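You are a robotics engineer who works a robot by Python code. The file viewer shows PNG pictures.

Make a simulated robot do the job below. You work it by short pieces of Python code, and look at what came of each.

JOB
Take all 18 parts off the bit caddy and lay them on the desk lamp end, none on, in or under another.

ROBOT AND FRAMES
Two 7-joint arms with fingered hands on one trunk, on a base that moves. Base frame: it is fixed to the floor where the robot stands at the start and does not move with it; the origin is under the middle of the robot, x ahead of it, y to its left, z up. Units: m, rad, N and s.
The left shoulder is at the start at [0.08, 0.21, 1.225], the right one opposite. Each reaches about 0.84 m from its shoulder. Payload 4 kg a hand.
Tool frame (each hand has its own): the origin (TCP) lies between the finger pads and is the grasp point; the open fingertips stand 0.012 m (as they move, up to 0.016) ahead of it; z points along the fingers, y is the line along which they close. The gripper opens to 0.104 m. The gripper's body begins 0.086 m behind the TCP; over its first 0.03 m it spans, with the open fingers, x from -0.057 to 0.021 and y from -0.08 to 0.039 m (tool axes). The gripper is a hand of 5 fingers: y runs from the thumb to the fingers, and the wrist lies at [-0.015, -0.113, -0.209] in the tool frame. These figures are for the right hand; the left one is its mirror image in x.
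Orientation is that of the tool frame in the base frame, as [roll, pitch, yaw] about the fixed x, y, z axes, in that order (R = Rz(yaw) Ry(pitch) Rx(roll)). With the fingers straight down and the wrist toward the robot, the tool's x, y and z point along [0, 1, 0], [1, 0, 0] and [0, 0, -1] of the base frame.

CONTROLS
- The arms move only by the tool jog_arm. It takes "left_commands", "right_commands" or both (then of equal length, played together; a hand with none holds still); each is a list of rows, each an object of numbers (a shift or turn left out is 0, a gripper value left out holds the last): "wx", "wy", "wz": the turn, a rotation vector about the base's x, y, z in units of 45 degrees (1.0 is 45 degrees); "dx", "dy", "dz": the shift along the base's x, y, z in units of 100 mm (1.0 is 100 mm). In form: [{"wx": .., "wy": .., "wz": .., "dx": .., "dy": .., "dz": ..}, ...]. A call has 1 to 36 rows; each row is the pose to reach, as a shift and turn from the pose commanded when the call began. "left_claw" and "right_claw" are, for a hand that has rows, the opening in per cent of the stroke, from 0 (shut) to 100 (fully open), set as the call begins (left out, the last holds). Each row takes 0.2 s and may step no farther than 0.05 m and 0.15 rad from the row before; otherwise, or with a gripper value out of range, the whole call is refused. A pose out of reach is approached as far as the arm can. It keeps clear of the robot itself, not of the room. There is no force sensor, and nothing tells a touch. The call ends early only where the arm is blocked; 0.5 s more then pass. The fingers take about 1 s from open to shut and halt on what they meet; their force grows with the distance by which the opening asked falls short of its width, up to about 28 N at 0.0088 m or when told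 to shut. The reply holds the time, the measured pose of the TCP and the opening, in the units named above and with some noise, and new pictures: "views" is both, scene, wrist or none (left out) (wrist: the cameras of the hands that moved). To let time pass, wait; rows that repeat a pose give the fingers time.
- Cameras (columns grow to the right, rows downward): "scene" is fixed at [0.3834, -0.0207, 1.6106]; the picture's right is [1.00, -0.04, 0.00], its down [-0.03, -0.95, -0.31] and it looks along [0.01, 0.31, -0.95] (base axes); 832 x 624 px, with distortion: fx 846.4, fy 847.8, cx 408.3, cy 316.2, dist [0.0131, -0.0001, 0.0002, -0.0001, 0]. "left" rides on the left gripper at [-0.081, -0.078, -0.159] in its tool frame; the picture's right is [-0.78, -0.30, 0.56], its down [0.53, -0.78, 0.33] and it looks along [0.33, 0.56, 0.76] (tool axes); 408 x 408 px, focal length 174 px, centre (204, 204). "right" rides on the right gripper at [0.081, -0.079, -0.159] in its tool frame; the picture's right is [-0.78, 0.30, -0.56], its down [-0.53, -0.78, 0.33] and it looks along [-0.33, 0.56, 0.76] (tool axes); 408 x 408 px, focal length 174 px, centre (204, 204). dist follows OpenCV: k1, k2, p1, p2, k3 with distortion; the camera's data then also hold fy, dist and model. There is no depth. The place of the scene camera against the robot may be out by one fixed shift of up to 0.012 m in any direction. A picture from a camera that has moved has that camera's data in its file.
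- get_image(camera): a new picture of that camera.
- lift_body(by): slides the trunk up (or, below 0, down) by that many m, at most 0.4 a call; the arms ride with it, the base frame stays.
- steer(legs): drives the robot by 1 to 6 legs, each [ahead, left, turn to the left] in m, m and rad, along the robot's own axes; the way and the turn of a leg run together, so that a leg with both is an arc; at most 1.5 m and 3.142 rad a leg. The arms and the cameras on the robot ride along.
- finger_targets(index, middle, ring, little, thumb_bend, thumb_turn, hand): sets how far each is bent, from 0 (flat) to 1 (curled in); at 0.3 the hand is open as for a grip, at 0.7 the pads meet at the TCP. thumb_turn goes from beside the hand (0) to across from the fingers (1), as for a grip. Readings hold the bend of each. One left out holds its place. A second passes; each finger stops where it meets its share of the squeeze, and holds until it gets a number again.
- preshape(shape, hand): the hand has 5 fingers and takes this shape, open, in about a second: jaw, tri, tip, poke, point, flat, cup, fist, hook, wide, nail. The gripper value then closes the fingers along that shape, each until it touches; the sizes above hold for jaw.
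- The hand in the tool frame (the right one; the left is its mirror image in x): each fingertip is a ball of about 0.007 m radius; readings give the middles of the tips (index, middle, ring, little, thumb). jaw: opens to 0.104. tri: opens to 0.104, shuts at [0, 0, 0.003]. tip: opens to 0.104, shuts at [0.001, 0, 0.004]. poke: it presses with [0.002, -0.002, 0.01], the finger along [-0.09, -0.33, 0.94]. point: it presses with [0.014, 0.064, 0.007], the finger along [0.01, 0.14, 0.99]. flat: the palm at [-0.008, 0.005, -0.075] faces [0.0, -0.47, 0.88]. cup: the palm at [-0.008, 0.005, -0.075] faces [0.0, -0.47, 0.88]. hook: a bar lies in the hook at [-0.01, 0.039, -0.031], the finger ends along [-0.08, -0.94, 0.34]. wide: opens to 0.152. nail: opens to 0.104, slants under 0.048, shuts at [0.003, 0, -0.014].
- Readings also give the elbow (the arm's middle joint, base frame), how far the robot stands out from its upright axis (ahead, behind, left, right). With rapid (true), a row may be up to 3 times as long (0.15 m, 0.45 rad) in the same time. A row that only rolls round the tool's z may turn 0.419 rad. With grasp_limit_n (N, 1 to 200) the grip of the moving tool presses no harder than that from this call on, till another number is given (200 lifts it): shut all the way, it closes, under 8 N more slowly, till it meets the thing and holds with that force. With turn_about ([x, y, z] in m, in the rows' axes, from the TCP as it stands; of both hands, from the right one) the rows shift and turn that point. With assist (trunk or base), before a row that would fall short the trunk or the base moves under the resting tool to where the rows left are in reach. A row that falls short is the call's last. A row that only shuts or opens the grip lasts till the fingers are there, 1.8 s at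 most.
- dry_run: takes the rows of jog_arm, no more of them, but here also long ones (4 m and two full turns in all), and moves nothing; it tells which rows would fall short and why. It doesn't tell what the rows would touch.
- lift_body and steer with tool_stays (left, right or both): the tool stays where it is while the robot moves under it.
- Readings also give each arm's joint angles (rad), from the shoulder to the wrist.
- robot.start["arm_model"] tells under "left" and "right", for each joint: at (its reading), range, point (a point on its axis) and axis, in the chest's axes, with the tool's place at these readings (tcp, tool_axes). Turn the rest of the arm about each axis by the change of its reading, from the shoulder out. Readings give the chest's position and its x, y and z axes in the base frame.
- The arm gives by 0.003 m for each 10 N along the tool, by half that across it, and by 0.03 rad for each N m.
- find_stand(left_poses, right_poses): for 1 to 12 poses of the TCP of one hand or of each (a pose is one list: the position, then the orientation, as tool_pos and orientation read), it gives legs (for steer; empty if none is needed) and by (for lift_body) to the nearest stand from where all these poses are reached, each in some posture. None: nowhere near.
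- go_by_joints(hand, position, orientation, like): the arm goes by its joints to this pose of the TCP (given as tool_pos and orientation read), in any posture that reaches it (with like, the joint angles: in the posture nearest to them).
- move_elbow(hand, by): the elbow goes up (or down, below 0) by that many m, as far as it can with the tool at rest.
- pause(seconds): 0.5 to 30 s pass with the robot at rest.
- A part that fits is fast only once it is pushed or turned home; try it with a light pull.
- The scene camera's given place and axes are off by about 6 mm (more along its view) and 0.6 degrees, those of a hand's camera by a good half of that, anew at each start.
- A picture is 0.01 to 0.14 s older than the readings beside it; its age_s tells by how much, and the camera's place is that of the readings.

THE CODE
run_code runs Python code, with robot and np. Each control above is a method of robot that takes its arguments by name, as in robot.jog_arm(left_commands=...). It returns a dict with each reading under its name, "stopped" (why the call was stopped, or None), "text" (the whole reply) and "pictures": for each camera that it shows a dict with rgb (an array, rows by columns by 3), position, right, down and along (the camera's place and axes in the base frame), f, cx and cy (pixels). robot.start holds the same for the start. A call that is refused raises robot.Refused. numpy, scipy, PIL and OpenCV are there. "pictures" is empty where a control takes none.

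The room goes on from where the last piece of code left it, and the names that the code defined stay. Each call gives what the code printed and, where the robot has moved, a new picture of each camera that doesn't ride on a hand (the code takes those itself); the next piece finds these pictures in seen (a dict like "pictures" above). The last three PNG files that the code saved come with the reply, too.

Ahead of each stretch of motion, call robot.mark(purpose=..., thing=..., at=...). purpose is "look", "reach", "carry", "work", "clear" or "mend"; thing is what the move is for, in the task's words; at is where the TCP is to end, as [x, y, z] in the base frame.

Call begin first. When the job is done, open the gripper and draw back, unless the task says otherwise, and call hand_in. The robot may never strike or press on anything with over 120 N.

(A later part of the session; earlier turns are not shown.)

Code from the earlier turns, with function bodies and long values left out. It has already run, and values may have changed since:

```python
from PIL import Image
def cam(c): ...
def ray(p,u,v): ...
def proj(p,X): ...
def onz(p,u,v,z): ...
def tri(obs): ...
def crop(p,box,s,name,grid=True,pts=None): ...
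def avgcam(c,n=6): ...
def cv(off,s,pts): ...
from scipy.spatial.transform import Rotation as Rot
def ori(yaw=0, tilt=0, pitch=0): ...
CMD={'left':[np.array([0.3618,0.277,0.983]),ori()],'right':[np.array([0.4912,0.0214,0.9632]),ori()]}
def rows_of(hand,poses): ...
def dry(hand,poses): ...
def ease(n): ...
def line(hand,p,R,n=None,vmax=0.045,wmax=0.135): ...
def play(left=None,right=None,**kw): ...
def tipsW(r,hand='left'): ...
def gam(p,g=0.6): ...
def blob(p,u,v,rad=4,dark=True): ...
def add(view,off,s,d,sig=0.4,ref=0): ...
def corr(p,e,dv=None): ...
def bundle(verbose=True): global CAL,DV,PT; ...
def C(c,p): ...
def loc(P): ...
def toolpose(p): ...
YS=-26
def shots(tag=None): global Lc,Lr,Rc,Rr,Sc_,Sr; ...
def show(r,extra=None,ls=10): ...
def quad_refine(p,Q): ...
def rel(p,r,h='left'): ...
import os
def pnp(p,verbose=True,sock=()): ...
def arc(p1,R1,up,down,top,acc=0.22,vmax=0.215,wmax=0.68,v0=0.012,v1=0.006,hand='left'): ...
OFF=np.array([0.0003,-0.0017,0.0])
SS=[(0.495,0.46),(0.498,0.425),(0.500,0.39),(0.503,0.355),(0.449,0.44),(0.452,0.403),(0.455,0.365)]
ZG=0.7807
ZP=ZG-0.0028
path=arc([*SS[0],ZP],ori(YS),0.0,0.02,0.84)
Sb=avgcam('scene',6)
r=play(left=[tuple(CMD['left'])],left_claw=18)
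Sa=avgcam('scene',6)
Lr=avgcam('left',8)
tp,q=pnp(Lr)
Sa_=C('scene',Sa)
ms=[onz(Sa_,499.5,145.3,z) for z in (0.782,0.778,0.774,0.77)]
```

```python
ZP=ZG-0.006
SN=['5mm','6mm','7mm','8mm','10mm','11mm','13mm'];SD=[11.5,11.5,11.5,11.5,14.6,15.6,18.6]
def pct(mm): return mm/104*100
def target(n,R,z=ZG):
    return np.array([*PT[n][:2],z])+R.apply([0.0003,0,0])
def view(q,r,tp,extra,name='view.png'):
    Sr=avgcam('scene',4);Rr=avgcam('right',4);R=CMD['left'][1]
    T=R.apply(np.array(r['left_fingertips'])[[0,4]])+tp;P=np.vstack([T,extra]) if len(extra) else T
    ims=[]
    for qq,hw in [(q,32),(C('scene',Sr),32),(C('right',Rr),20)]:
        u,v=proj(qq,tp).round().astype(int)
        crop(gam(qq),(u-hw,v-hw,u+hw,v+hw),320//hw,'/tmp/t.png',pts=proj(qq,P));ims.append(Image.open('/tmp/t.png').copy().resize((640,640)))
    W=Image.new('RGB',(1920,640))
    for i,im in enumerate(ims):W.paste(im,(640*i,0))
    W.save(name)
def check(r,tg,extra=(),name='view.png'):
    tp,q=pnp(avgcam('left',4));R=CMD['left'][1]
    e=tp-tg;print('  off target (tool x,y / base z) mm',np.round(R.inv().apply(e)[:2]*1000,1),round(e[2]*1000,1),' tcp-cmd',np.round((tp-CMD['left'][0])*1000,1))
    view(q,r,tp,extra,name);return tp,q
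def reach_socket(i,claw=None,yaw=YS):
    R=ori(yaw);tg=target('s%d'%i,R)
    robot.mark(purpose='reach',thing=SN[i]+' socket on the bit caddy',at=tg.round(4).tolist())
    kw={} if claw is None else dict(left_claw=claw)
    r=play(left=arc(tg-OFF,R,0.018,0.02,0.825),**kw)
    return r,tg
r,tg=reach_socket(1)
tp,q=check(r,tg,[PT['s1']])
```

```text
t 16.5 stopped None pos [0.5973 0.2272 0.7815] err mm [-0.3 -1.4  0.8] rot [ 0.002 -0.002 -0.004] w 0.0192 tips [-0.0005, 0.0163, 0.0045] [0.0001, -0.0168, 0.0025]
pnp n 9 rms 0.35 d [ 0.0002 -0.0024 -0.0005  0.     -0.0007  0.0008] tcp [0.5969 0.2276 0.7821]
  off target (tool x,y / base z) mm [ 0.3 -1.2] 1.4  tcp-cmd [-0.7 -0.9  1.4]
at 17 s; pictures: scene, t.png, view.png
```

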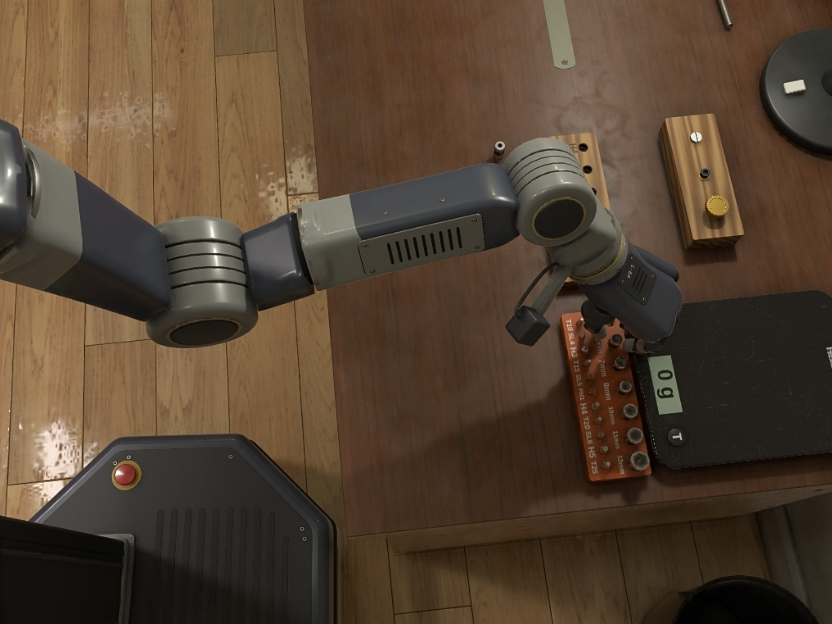

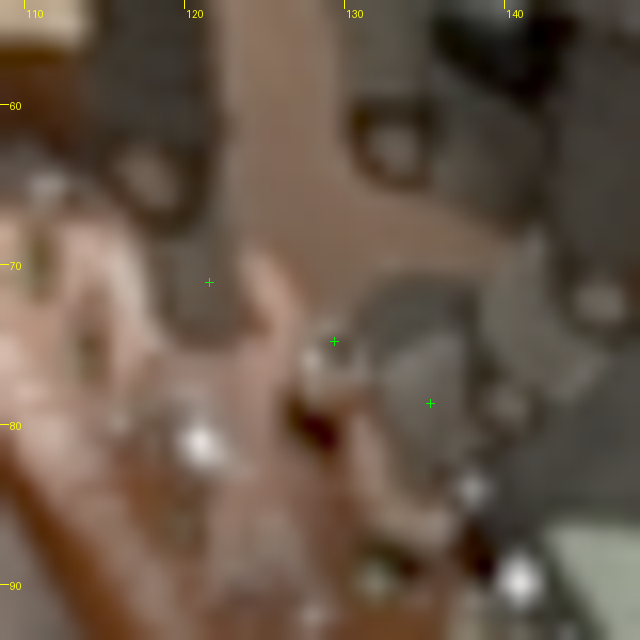

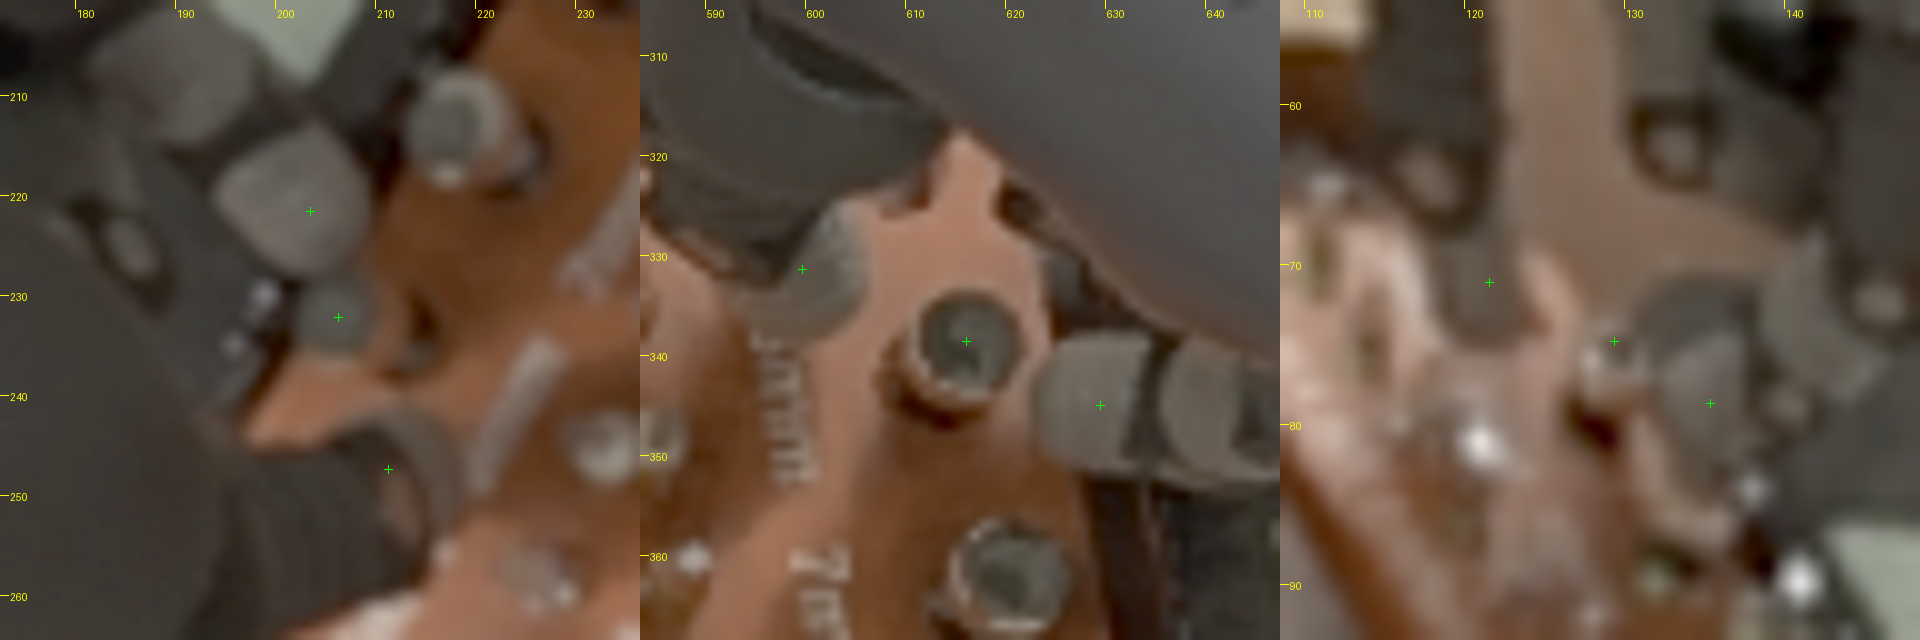

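```python
def close(force=10):
    return play(left=[tuple(CMD['left'])],left_claw=0,grasp_limit_n=force)
def nudge(d):
    return play(left=[(CMD['left'][0]+np.array(d),CMD['left'][1])])
def carry_socket(i,zg):
    tg=np.array([*SS[i],zg-0.0058])
    robot.mark(purpose='carry',thing=SN[i]+' socket',at=tg.round(4).tolist())
    return play(left=arc(tg,ori(YS),0.024,0.025,0.835))
def release(name,claw):
    robot.mark(purpose='clear',thing=name,at=CMD['left'][0].round(4).tolist())
    return play(left=[tuple(CMD['left'])],left_claw=claw)
r=nudge([0.0007,-0.0006,-0.0018])
r=close();tp,q=check(r,tg,[PT['s1']],'v1.png');zg=tp[2]
if r['left_width']>0.004:
    r=carry_socket(1,zg);tp,q=check(r,CMD['left'][0],[],'v2.png')
```

```text
t 17.2 stopped None pos [0.5975 0.2261 0.7795] err mm [-0.8 -1.9  0.6] rot [ 0.003  0.    -0.004] w 0.0192 tips [-0.0005, 0.0163, 0.0045] [0.0001, -0.0168, 0.0025]
t 18.5 stopped None pos [0.5973 0.2263 0.779 ] err mm [-1.  -1.7  0.1] rot [ 0.003  0.    -0.004] w 0.0105 tips [0.0, 0.0107, 0.0035] [0.0003, -0.0099, 0.0021]
pnp n 9 rms 0.27 d [-0.0001 -0.0007  0.      0.001  -0.0008  0.0002] tcp [0.598  0.2276 0.7794]
  off target (tool x,y / base z) mm [ 0.7 -0.2] -1.3  tcp-cmd [-0.2 -0.4  0.5]
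t 21.4 stopped None pos [0.4953 0.4243 0.7743] err mm [-2.7 -0.7  0.7] rot [ 0.002 -0.002 -0.004] w 0.0106 tips [0.0, 0.0107, 0.0035] [0.0003, -0.0099, 0.0021]
pnp n 9 rms 0.91 d [ 0.0002 -0.0015  0.0001 -0.0006 -0.0007 -0.001 ] tcp [0.497  0.4242 0.7741]
  off target (tool x,y / base z) mm [-1.2 -0.6] 0.5  tcp-cmd [-1.  -0.8  0.5]
at 21 s; pictures: scene, v1.png, t.png, v2.png
```

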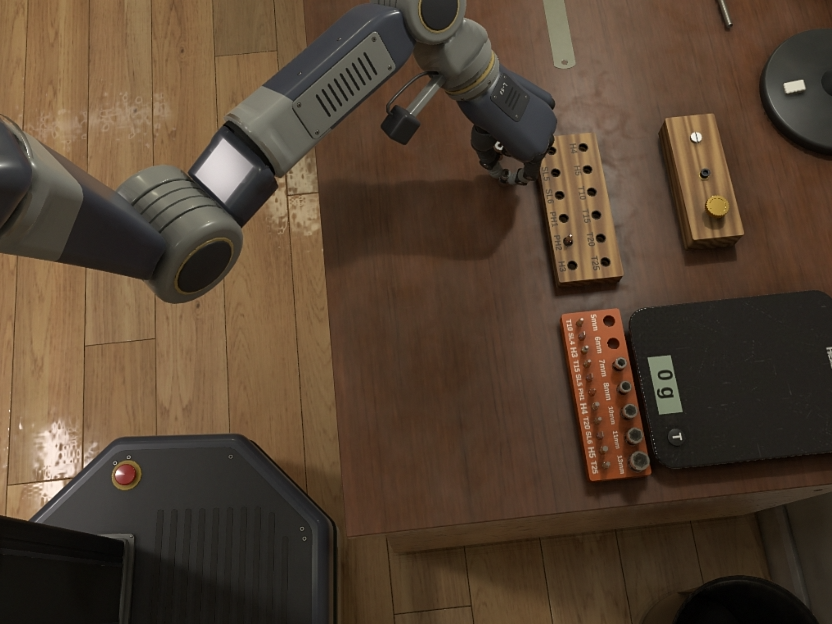

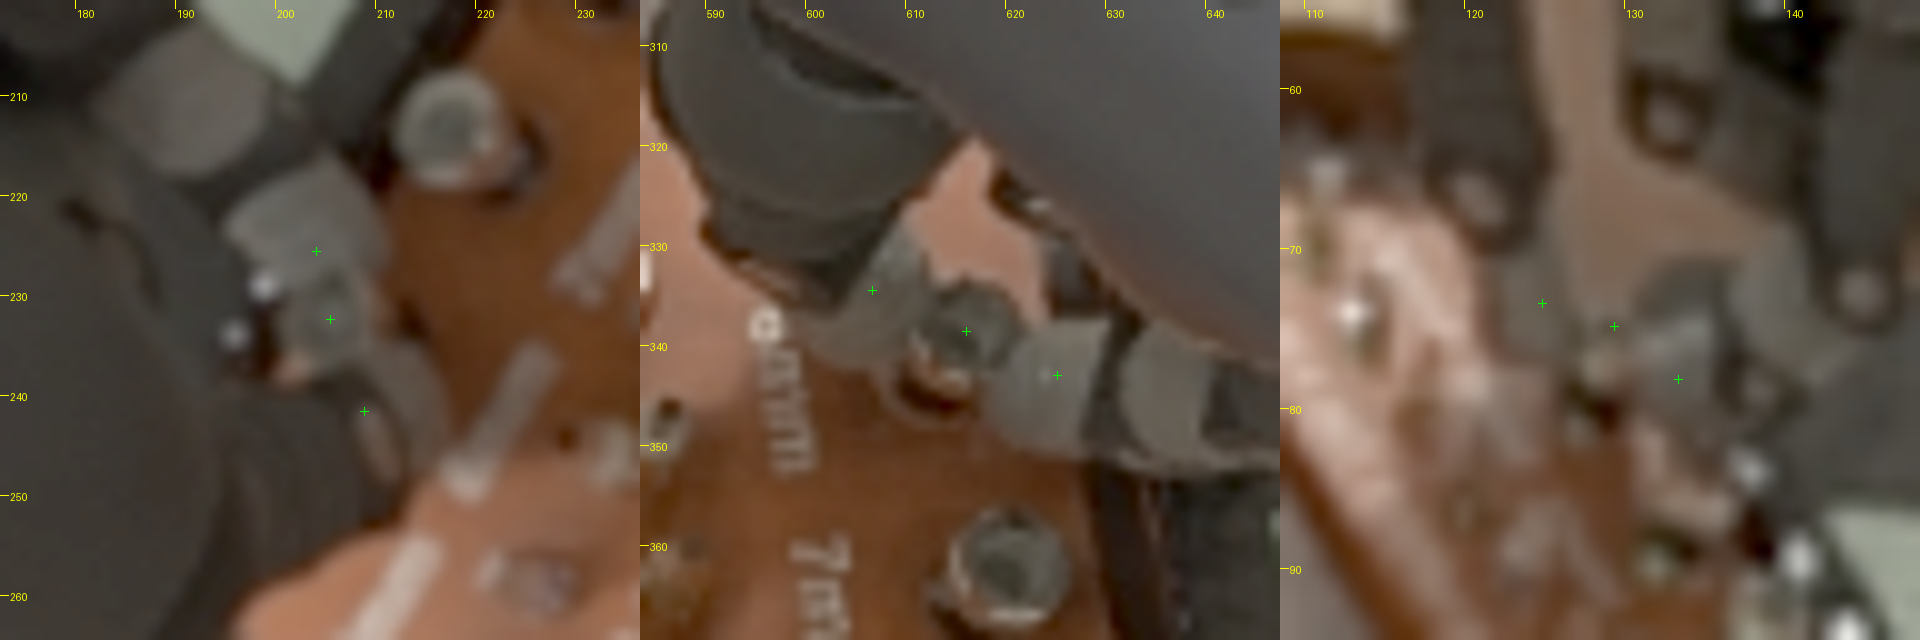

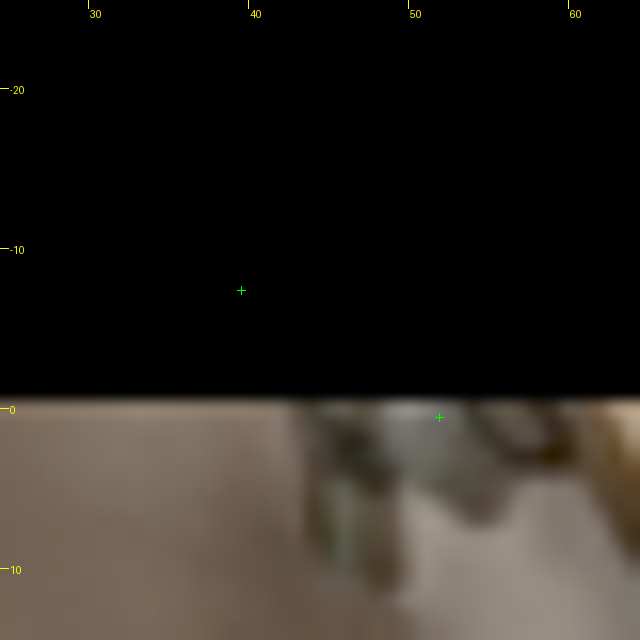

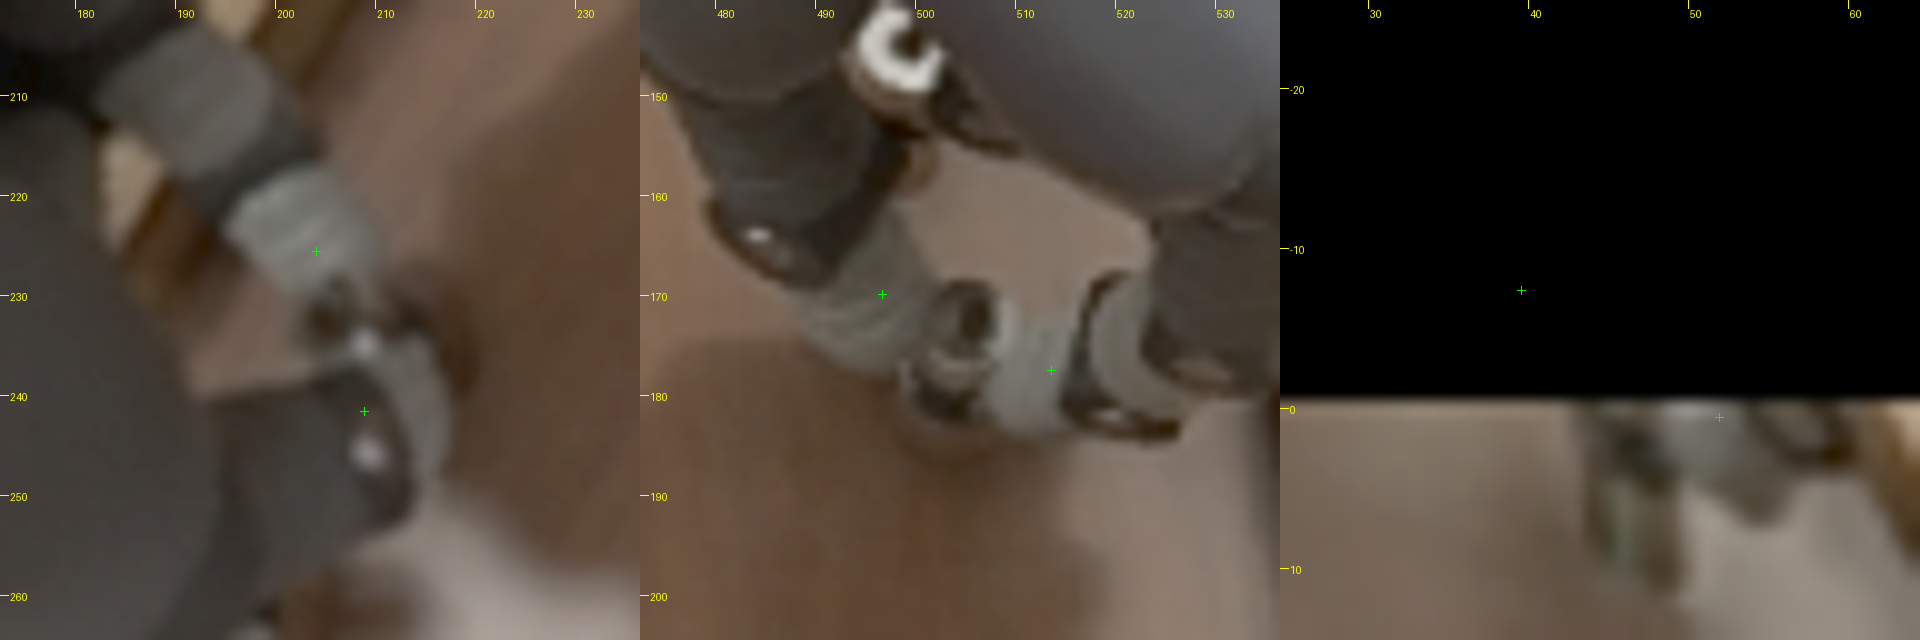

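```python
def view(q,r,tp,extra,name='view.png'):
    Sr=avgcam('scene',4);Rr=avgcam('right',4);R=CMD['left'][1]
    T=R.apply(np.array(r['left_fingertips'])[[0,4]])+tp;P=np.vstack([T,extra]) if len(extra) else T
    W=Image.new('RGB',(1920,640))
    from PIL import ImageDraw
    for i,(qq,hw) in enumerate([(q,32),(C('scene',Sr),32),(C('right',Rr),20)]):
        u,v=proj(qq,tp).round().astype(int);s=320//hw
        im=Image.fromarray(gam(qq)['rgb']).crop((u-hw,v-hw,u+hw,v+hw)).resize((640,640),Image.BICUBIC);d=ImageDraw.Draw(im)
        for a,b in proj(qq,P):
            X=(a-u+hw+.5)*s;Y=(b-v+hw+.5)*s;d.line([(X-4,Y),(X+4,Y)],fill=(0,255,0));d.line([(X,Y-4),(X,Y+4)],fill=(0,255,0))
        d.text((4,4),'%d,%d x%d'%(u-hw,v-hw,s),fill=(255,255,0));W.paste(im,(640*i,0))
    W.save(name)
Sb=avgcam('scene',6)
r=release('6mm socket',17.5)
Sa=avgcam('scene',6)
W=Image.new('RGB',(1280,640))
for i,p_ in enumerate([Sb,Sa]):W.paste(Image.fromarray(gam(p_)['rgb']).crop((485,158,525,198)).resize((640,640),Image.BICUBIC),(640*i,0))
W.save('ba.png')
OFF=np.array([-0.0005,-0.0008,0.0010]);ZG=0.7797
def target(n,R,z=None):
    return np.array([*PT[n][:2],ZG if z is None else z])+R.apply([0.0001,0,0])
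r,tg=reach_socket(2)
tp,q=check(r,tg,[PT['s2']])
```

```text
t 22.7 stopped None pos [0.4955 0.424  0.774 ] err mm [-2.5 -1.   0.4] rot [ 0.003  0.    -0.004] w 0.0198 tips [0.0002, 0.0156, 0.0036] [-0.0006, -0.017, 0.0038]
t 25.9 stopped None pos [0.5996 0.2014 0.7797] err mm [-0.4 -1.   1. ] rot [ 0.003  0.    -0.004] w 0.0202 tips [0.0002, 0.0156, 0.0036] [-0.0006, -0.017, 0.0038]
pnp n 7 rms 0.25 d [ 0.0009 -0.0013 -0.0001  0.0001 -0.0009  0.0001] tcp [0.6009 0.2018 0.7793]
  off target (tool x,y / base z) mm [0.7 1.2] -0.4  tcp-cmd [ 0.9 -0.7  0.6]
at 26 s; pictures: scene, ba.png, view.png
```

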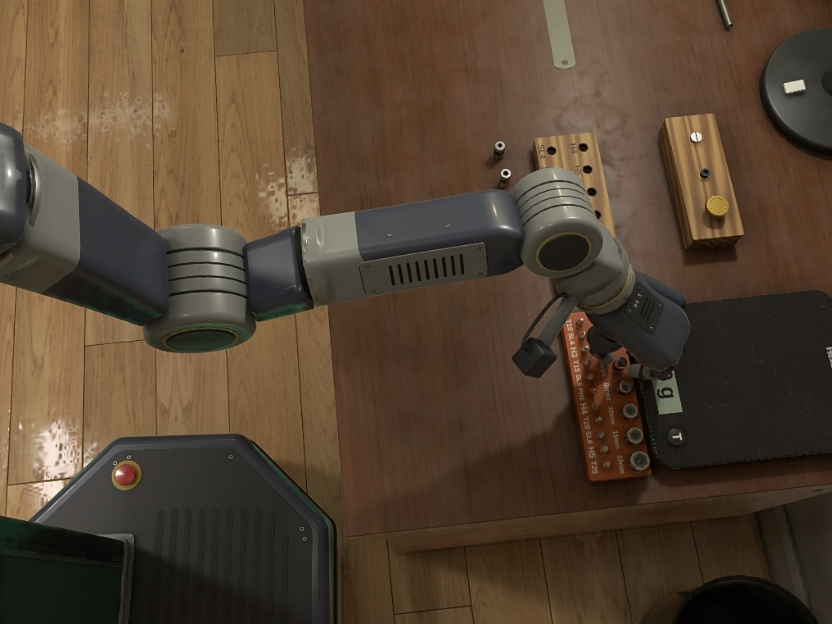

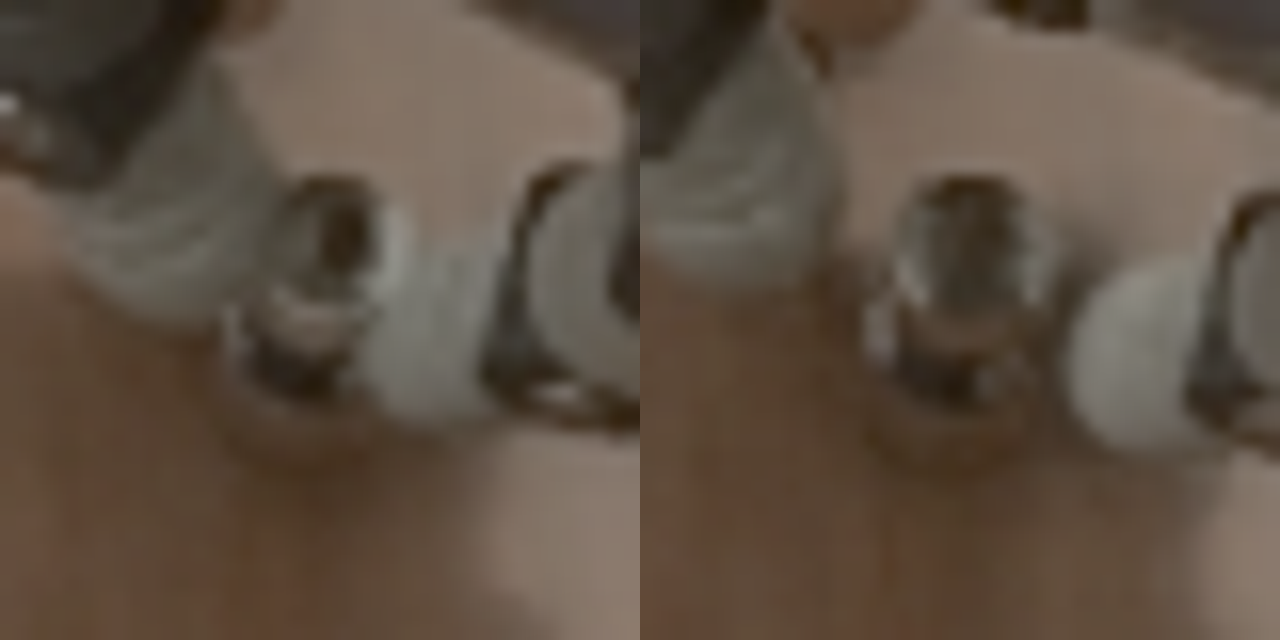

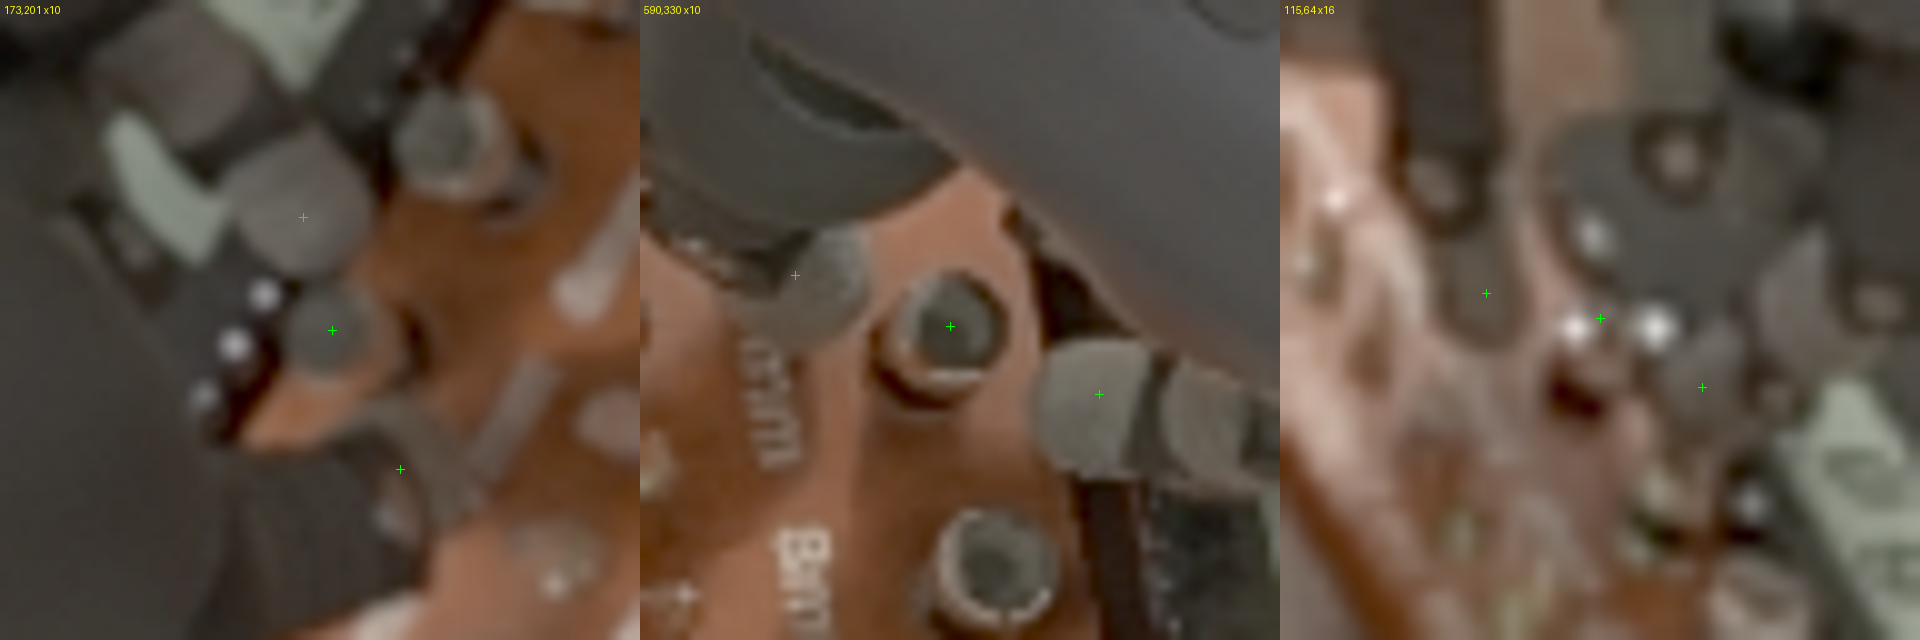

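```python
def do_socket(i,zg,claw_rel):
    r=close()
    if r['left_width']<0.004: print('no grip');return None
    r=carry_socket(i,zg);tp,q=check(r,CMD['left'][0],[],'v2.png')
    if r['left_width']<0.004: print('lost');return None
    return release(SN[i]+' socket',claw_rel)
r=do_socket(2,0.7795,17.5)
if r:
    OFF=np.array([0.0001,-0.0008,0.0008])
    r,tg=reach_socket(3);tp,q=check(r,tg,[PT['s3']])
```

```text
t 27.4 stopped None pos [0.5995 0.2015 0.7797] err mm [-0.5 -0.9  1. ] rot [ 0.003  0.    -0.004] w 0.0104 tips [-0.001, 0.0096, 0.0024] [-0.0001, -0.0121, 0.0016]
t 30.4 stopped None pos [0.5003 0.3881 0.7751] err mm [ 0.3 -1.9  1.4] rot [ 0.003  0.    -0.004] w 0.0101 tips [-0.001, 0.0096, 0.0024] [-0.0001, -0.0121, 0.0016]
pnp n 7 rms 0.96 d [-0.0001 -0.0011 -0.0012 -0.0001  0.0004 -0.0003] tcp [0.5008 0.3886 0.7743]
  off target (tool x,y / base z) mm [-0.9  1.3] 0.6  tcp-cmd [ 0.8 -1.4  0.6]
t 31.7 stopped None pos [0.5002 0.3879 0.7753] err mm [ 0.2 -2.1  1.6] rot [ 0.003  0.    -0.004] w 0.0199 tips [-0.0003, 0.0161, 0.0038] [0.0001, -0.0169, 0.0031]
t 34.7 stopped None pos [0.5997 0.1771 0.7794] err mm [-1.6 -0.7  0.5] rot [ 0.003  0.    -0.004] w 0.0202 tips [-0.0003, 0.0161, 0.0038] [0.0001, -0.0169, 0.0031]
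pnp n 5 rms 0.27 d [ 0.0004 -0.0013 -0.001  -0.0009 -0.0003 -0.0001] tcp [0.6012 0.1774 0.7797]
  off target (tool x,y / base z) mm [ 0.3 -0.3] 0.0  tcp-cmd [-0.1 -0.4  0.8]
at 35 s; pictures: scene, v2.png, view.png
```

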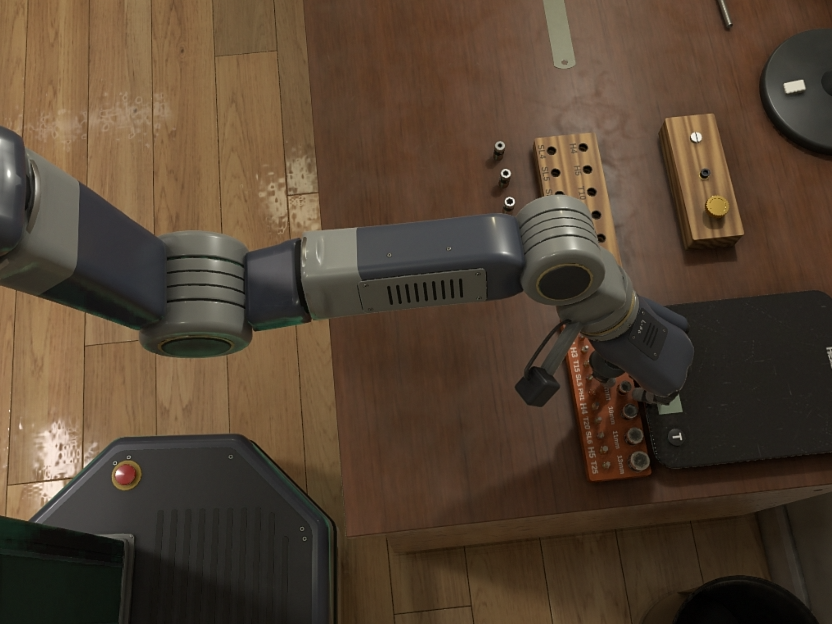

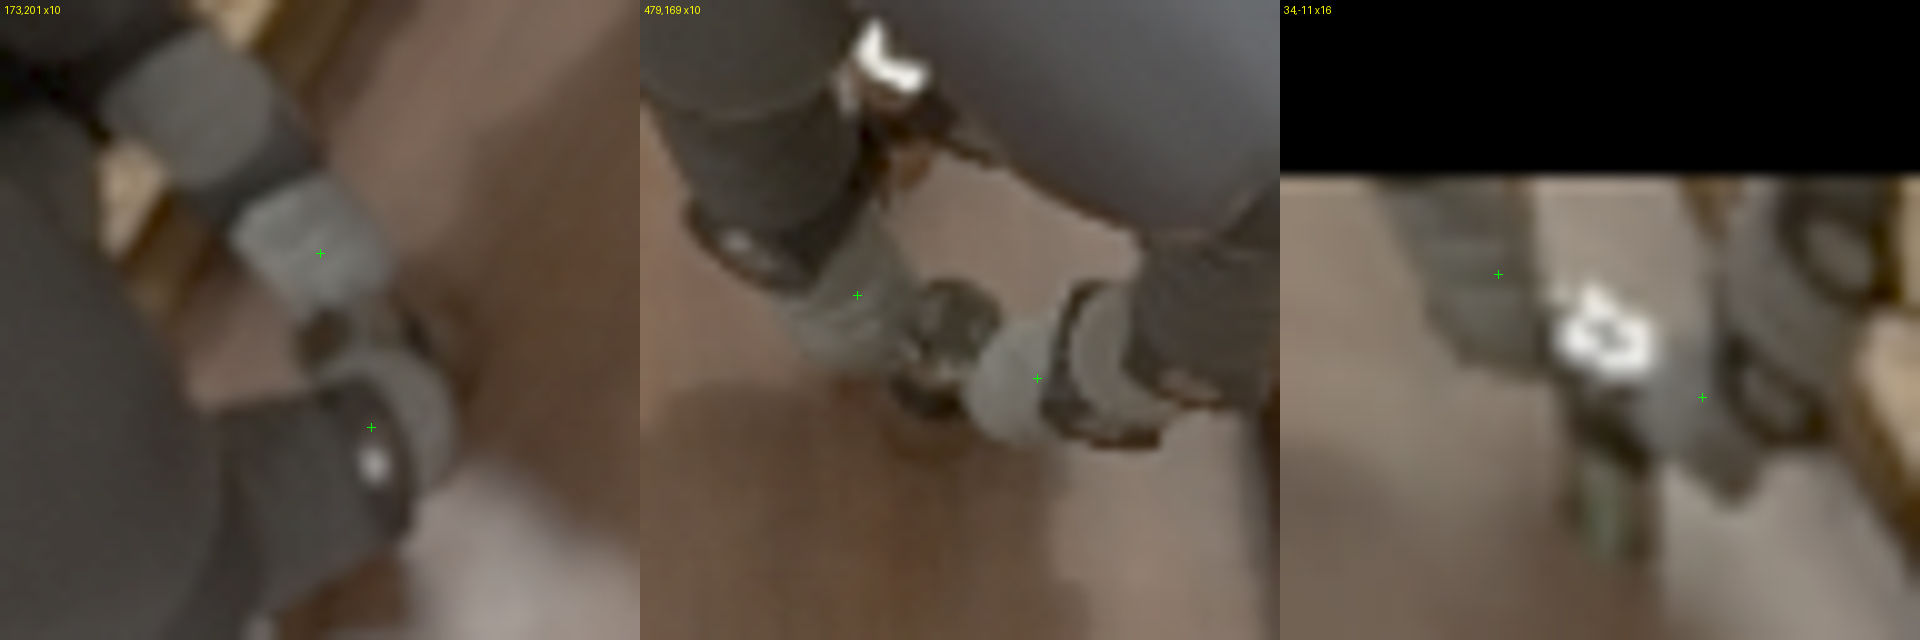

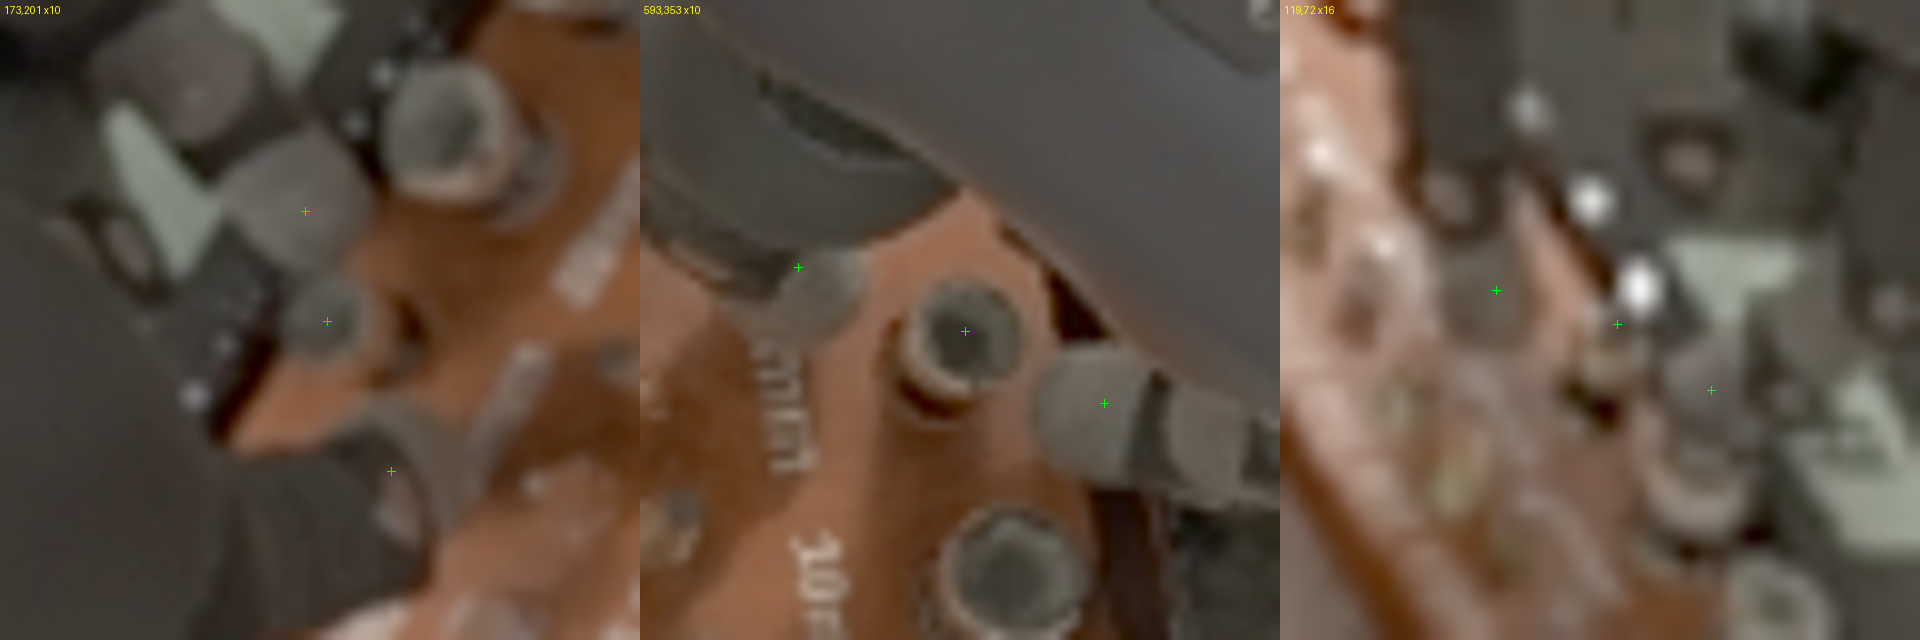

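```python
r=do_socket(3,0.7795,20)
if r:
    r,tg=reach_socket(4);tp,q=check(r,tg,[PT['s4']])
```

```text
t 35.8 stopped None pos [0.6001 0.1773 0.7798] err mm [-1.2 -0.5  0.9] rot [ 0.003  0.    -0.004] w 0.011 tips [-0.0013, 0.01, 0.0034] [-0.0002, -0.0118, 0.0012]
t 38.8 stopped None pos [0.5017 0.3525 0.7742] err mm [-1.3 -2.5  0.5] rot [ 0.001  0.    -0.002] w 0.0097 tips [-0.001, 0.01, 0.0034] [-0.0002, -0.0118, 0.0012]
pnp n 5 rms 0.83 d [ 0.0011 -0.0014  0.0012 -0.0006 -0.0009 -0.0005] tcp [0.5032 0.3535 0.7746]
  off target (tool x,y / base z) mm [-1.3  0.8] 0.9  tcp-cmd [ 0.2 -1.5  0.9]
t 40.1 stopped None pos [0.5029 0.3525 0.7741] err mm [-0.1 -2.5  0.4] rot [ 0.004  0.001 -0.003] w 0.0222 tips [-0.0006, 0.0169, 0.0039] [-0.0003, -0.0176, 0.0019]
t 43.0 stopped None pos [0.604  0.1507 0.7784] err mm [ 0.7 -2.  -0.5] rot [ 0.004  0.001 -0.003] w 0.0204 tips [-0.0006, 0.0169, 0.0039] [0.0005, -0.0183, 0.0036]
pnp n 4 rms 0.24 d [ 0.0009 -0.0011 -0.0007 -0.0007 -0.0003 -0.0006] tcp [0.604  0.1511 0.7789]
  off target (tool x,y / base z) mm [-0.5  1. ] -0.8  tcp-cmd [ 0.8 -1.6 -0. ]
at 43 s; pictures: scene, v2.png, view.png
```

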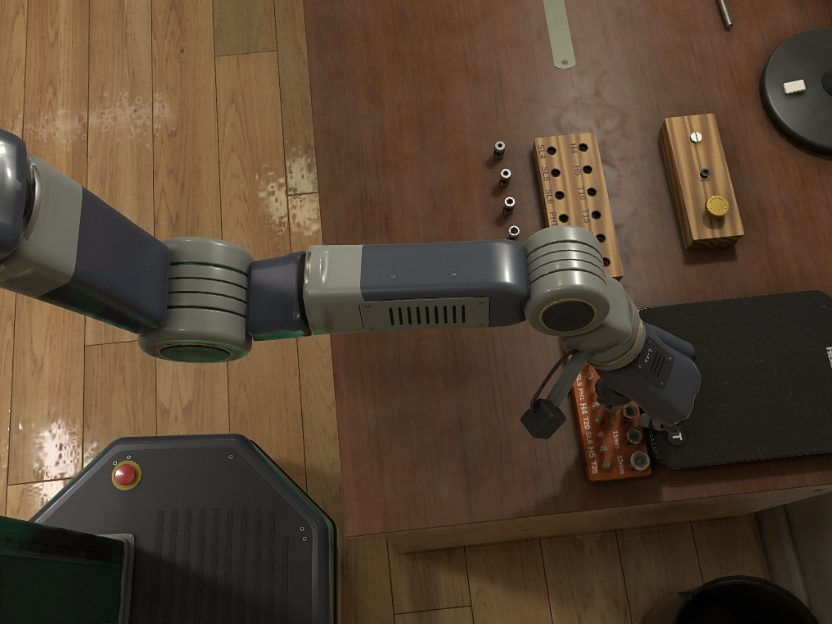

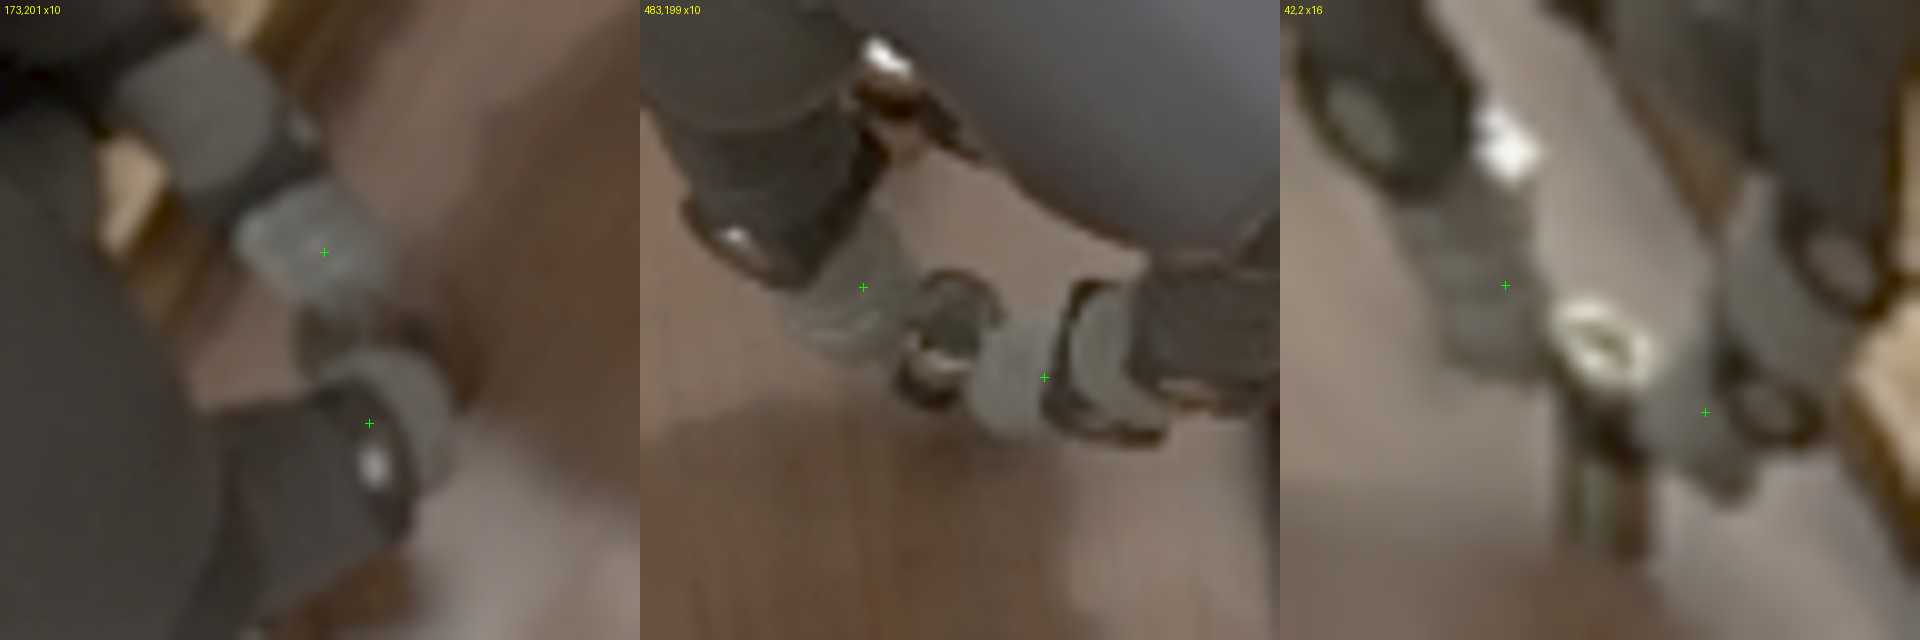

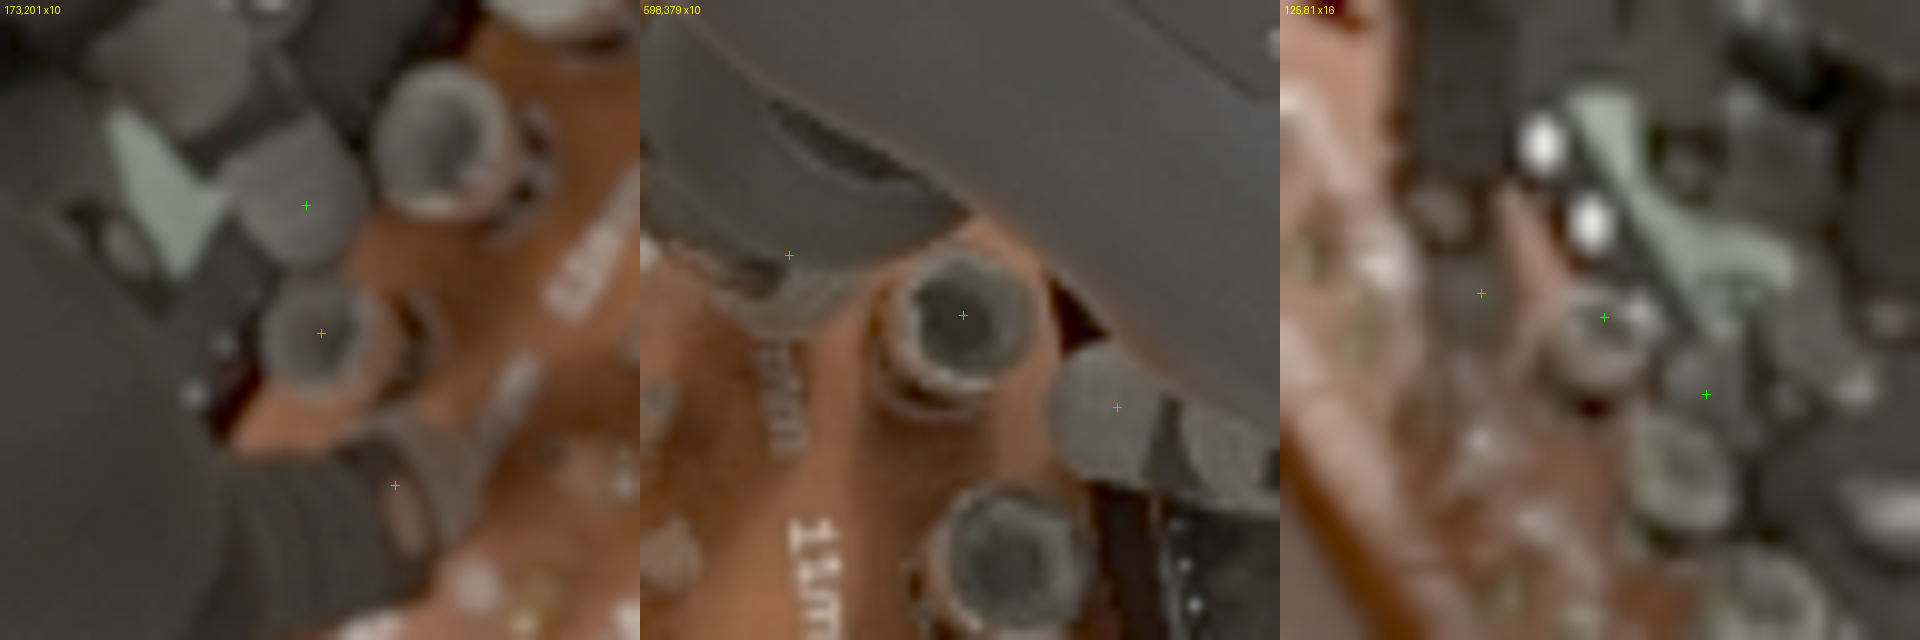

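```python
r=do_socket(4,0.7790,21)
if r:
    OFF=np.array([0.0005,-0.0012,0.0004])
    r,tg=reach_socket(5);tp,q=check(r,tg,[PT['s5']])
```

```text
t 44.3 stopped None pos [0.6038 0.1509 0.7785] err mm [ 0.5 -1.8 -0.4] rot [ 0.004  0.001 -0.003] w 0.0109 tips [-0.0014, 0.0122, 0.004] [-0.001, -0.0113, 0.0034]
t 47.9 stopped None pos [0.4474 0.4378 0.774 ] err mm [-1.6 -2.2  0.8] rot [ 0.003 -0.001 -0.003] w 0.0099 tips [-0.0014, 0.0133, 0.0043] [-0.0014, -0.0112, 0.0026]
pnp n 10 rms 0.97 d [-0.0004 -0.001  -0.0011 -0.0017 -0.0002 -0.0002] tcp [0.4488 0.4391 0.7737]
  off target (tool x,y / base z) mm [-0.9  0.2] 0.5  tcp-cmd [-0.2 -0.9  0.5]
t 49.4 stopped None pos [0.4474 0.4376 0.774 ] err mm [-1.6 -2.4  0.8] rot [ 0.004  0.001 -0.003] w 0.02 tips [-0.0004, 0.0184, 0.0039] [0.0004, -0.0193, 0.0027]
t 53.0 stopped None pos [0.6049 0.1266 0.7796] err mm [-0.1 -1.6  0.3] rot [ 0.004  0.001 -0.003] w 0.02 tips [-0.0004, 0.0184, 0.0039] [0.0004, -0.0193, 0.0027]
pnp n 2 rms 0.17 d [ 0.0008 -0.0005 -0.0003 -0.0004 -0.0002 -0.0005] tcp [0.605  0.1268 0.78  ]
  off target (tool x,y / base z) mm [-0.5 -0.4] 0.3  tcp-cmd [-0.1 -1.5  0.7]
at 53 s; pictures: scene, v2.png, view.png
```

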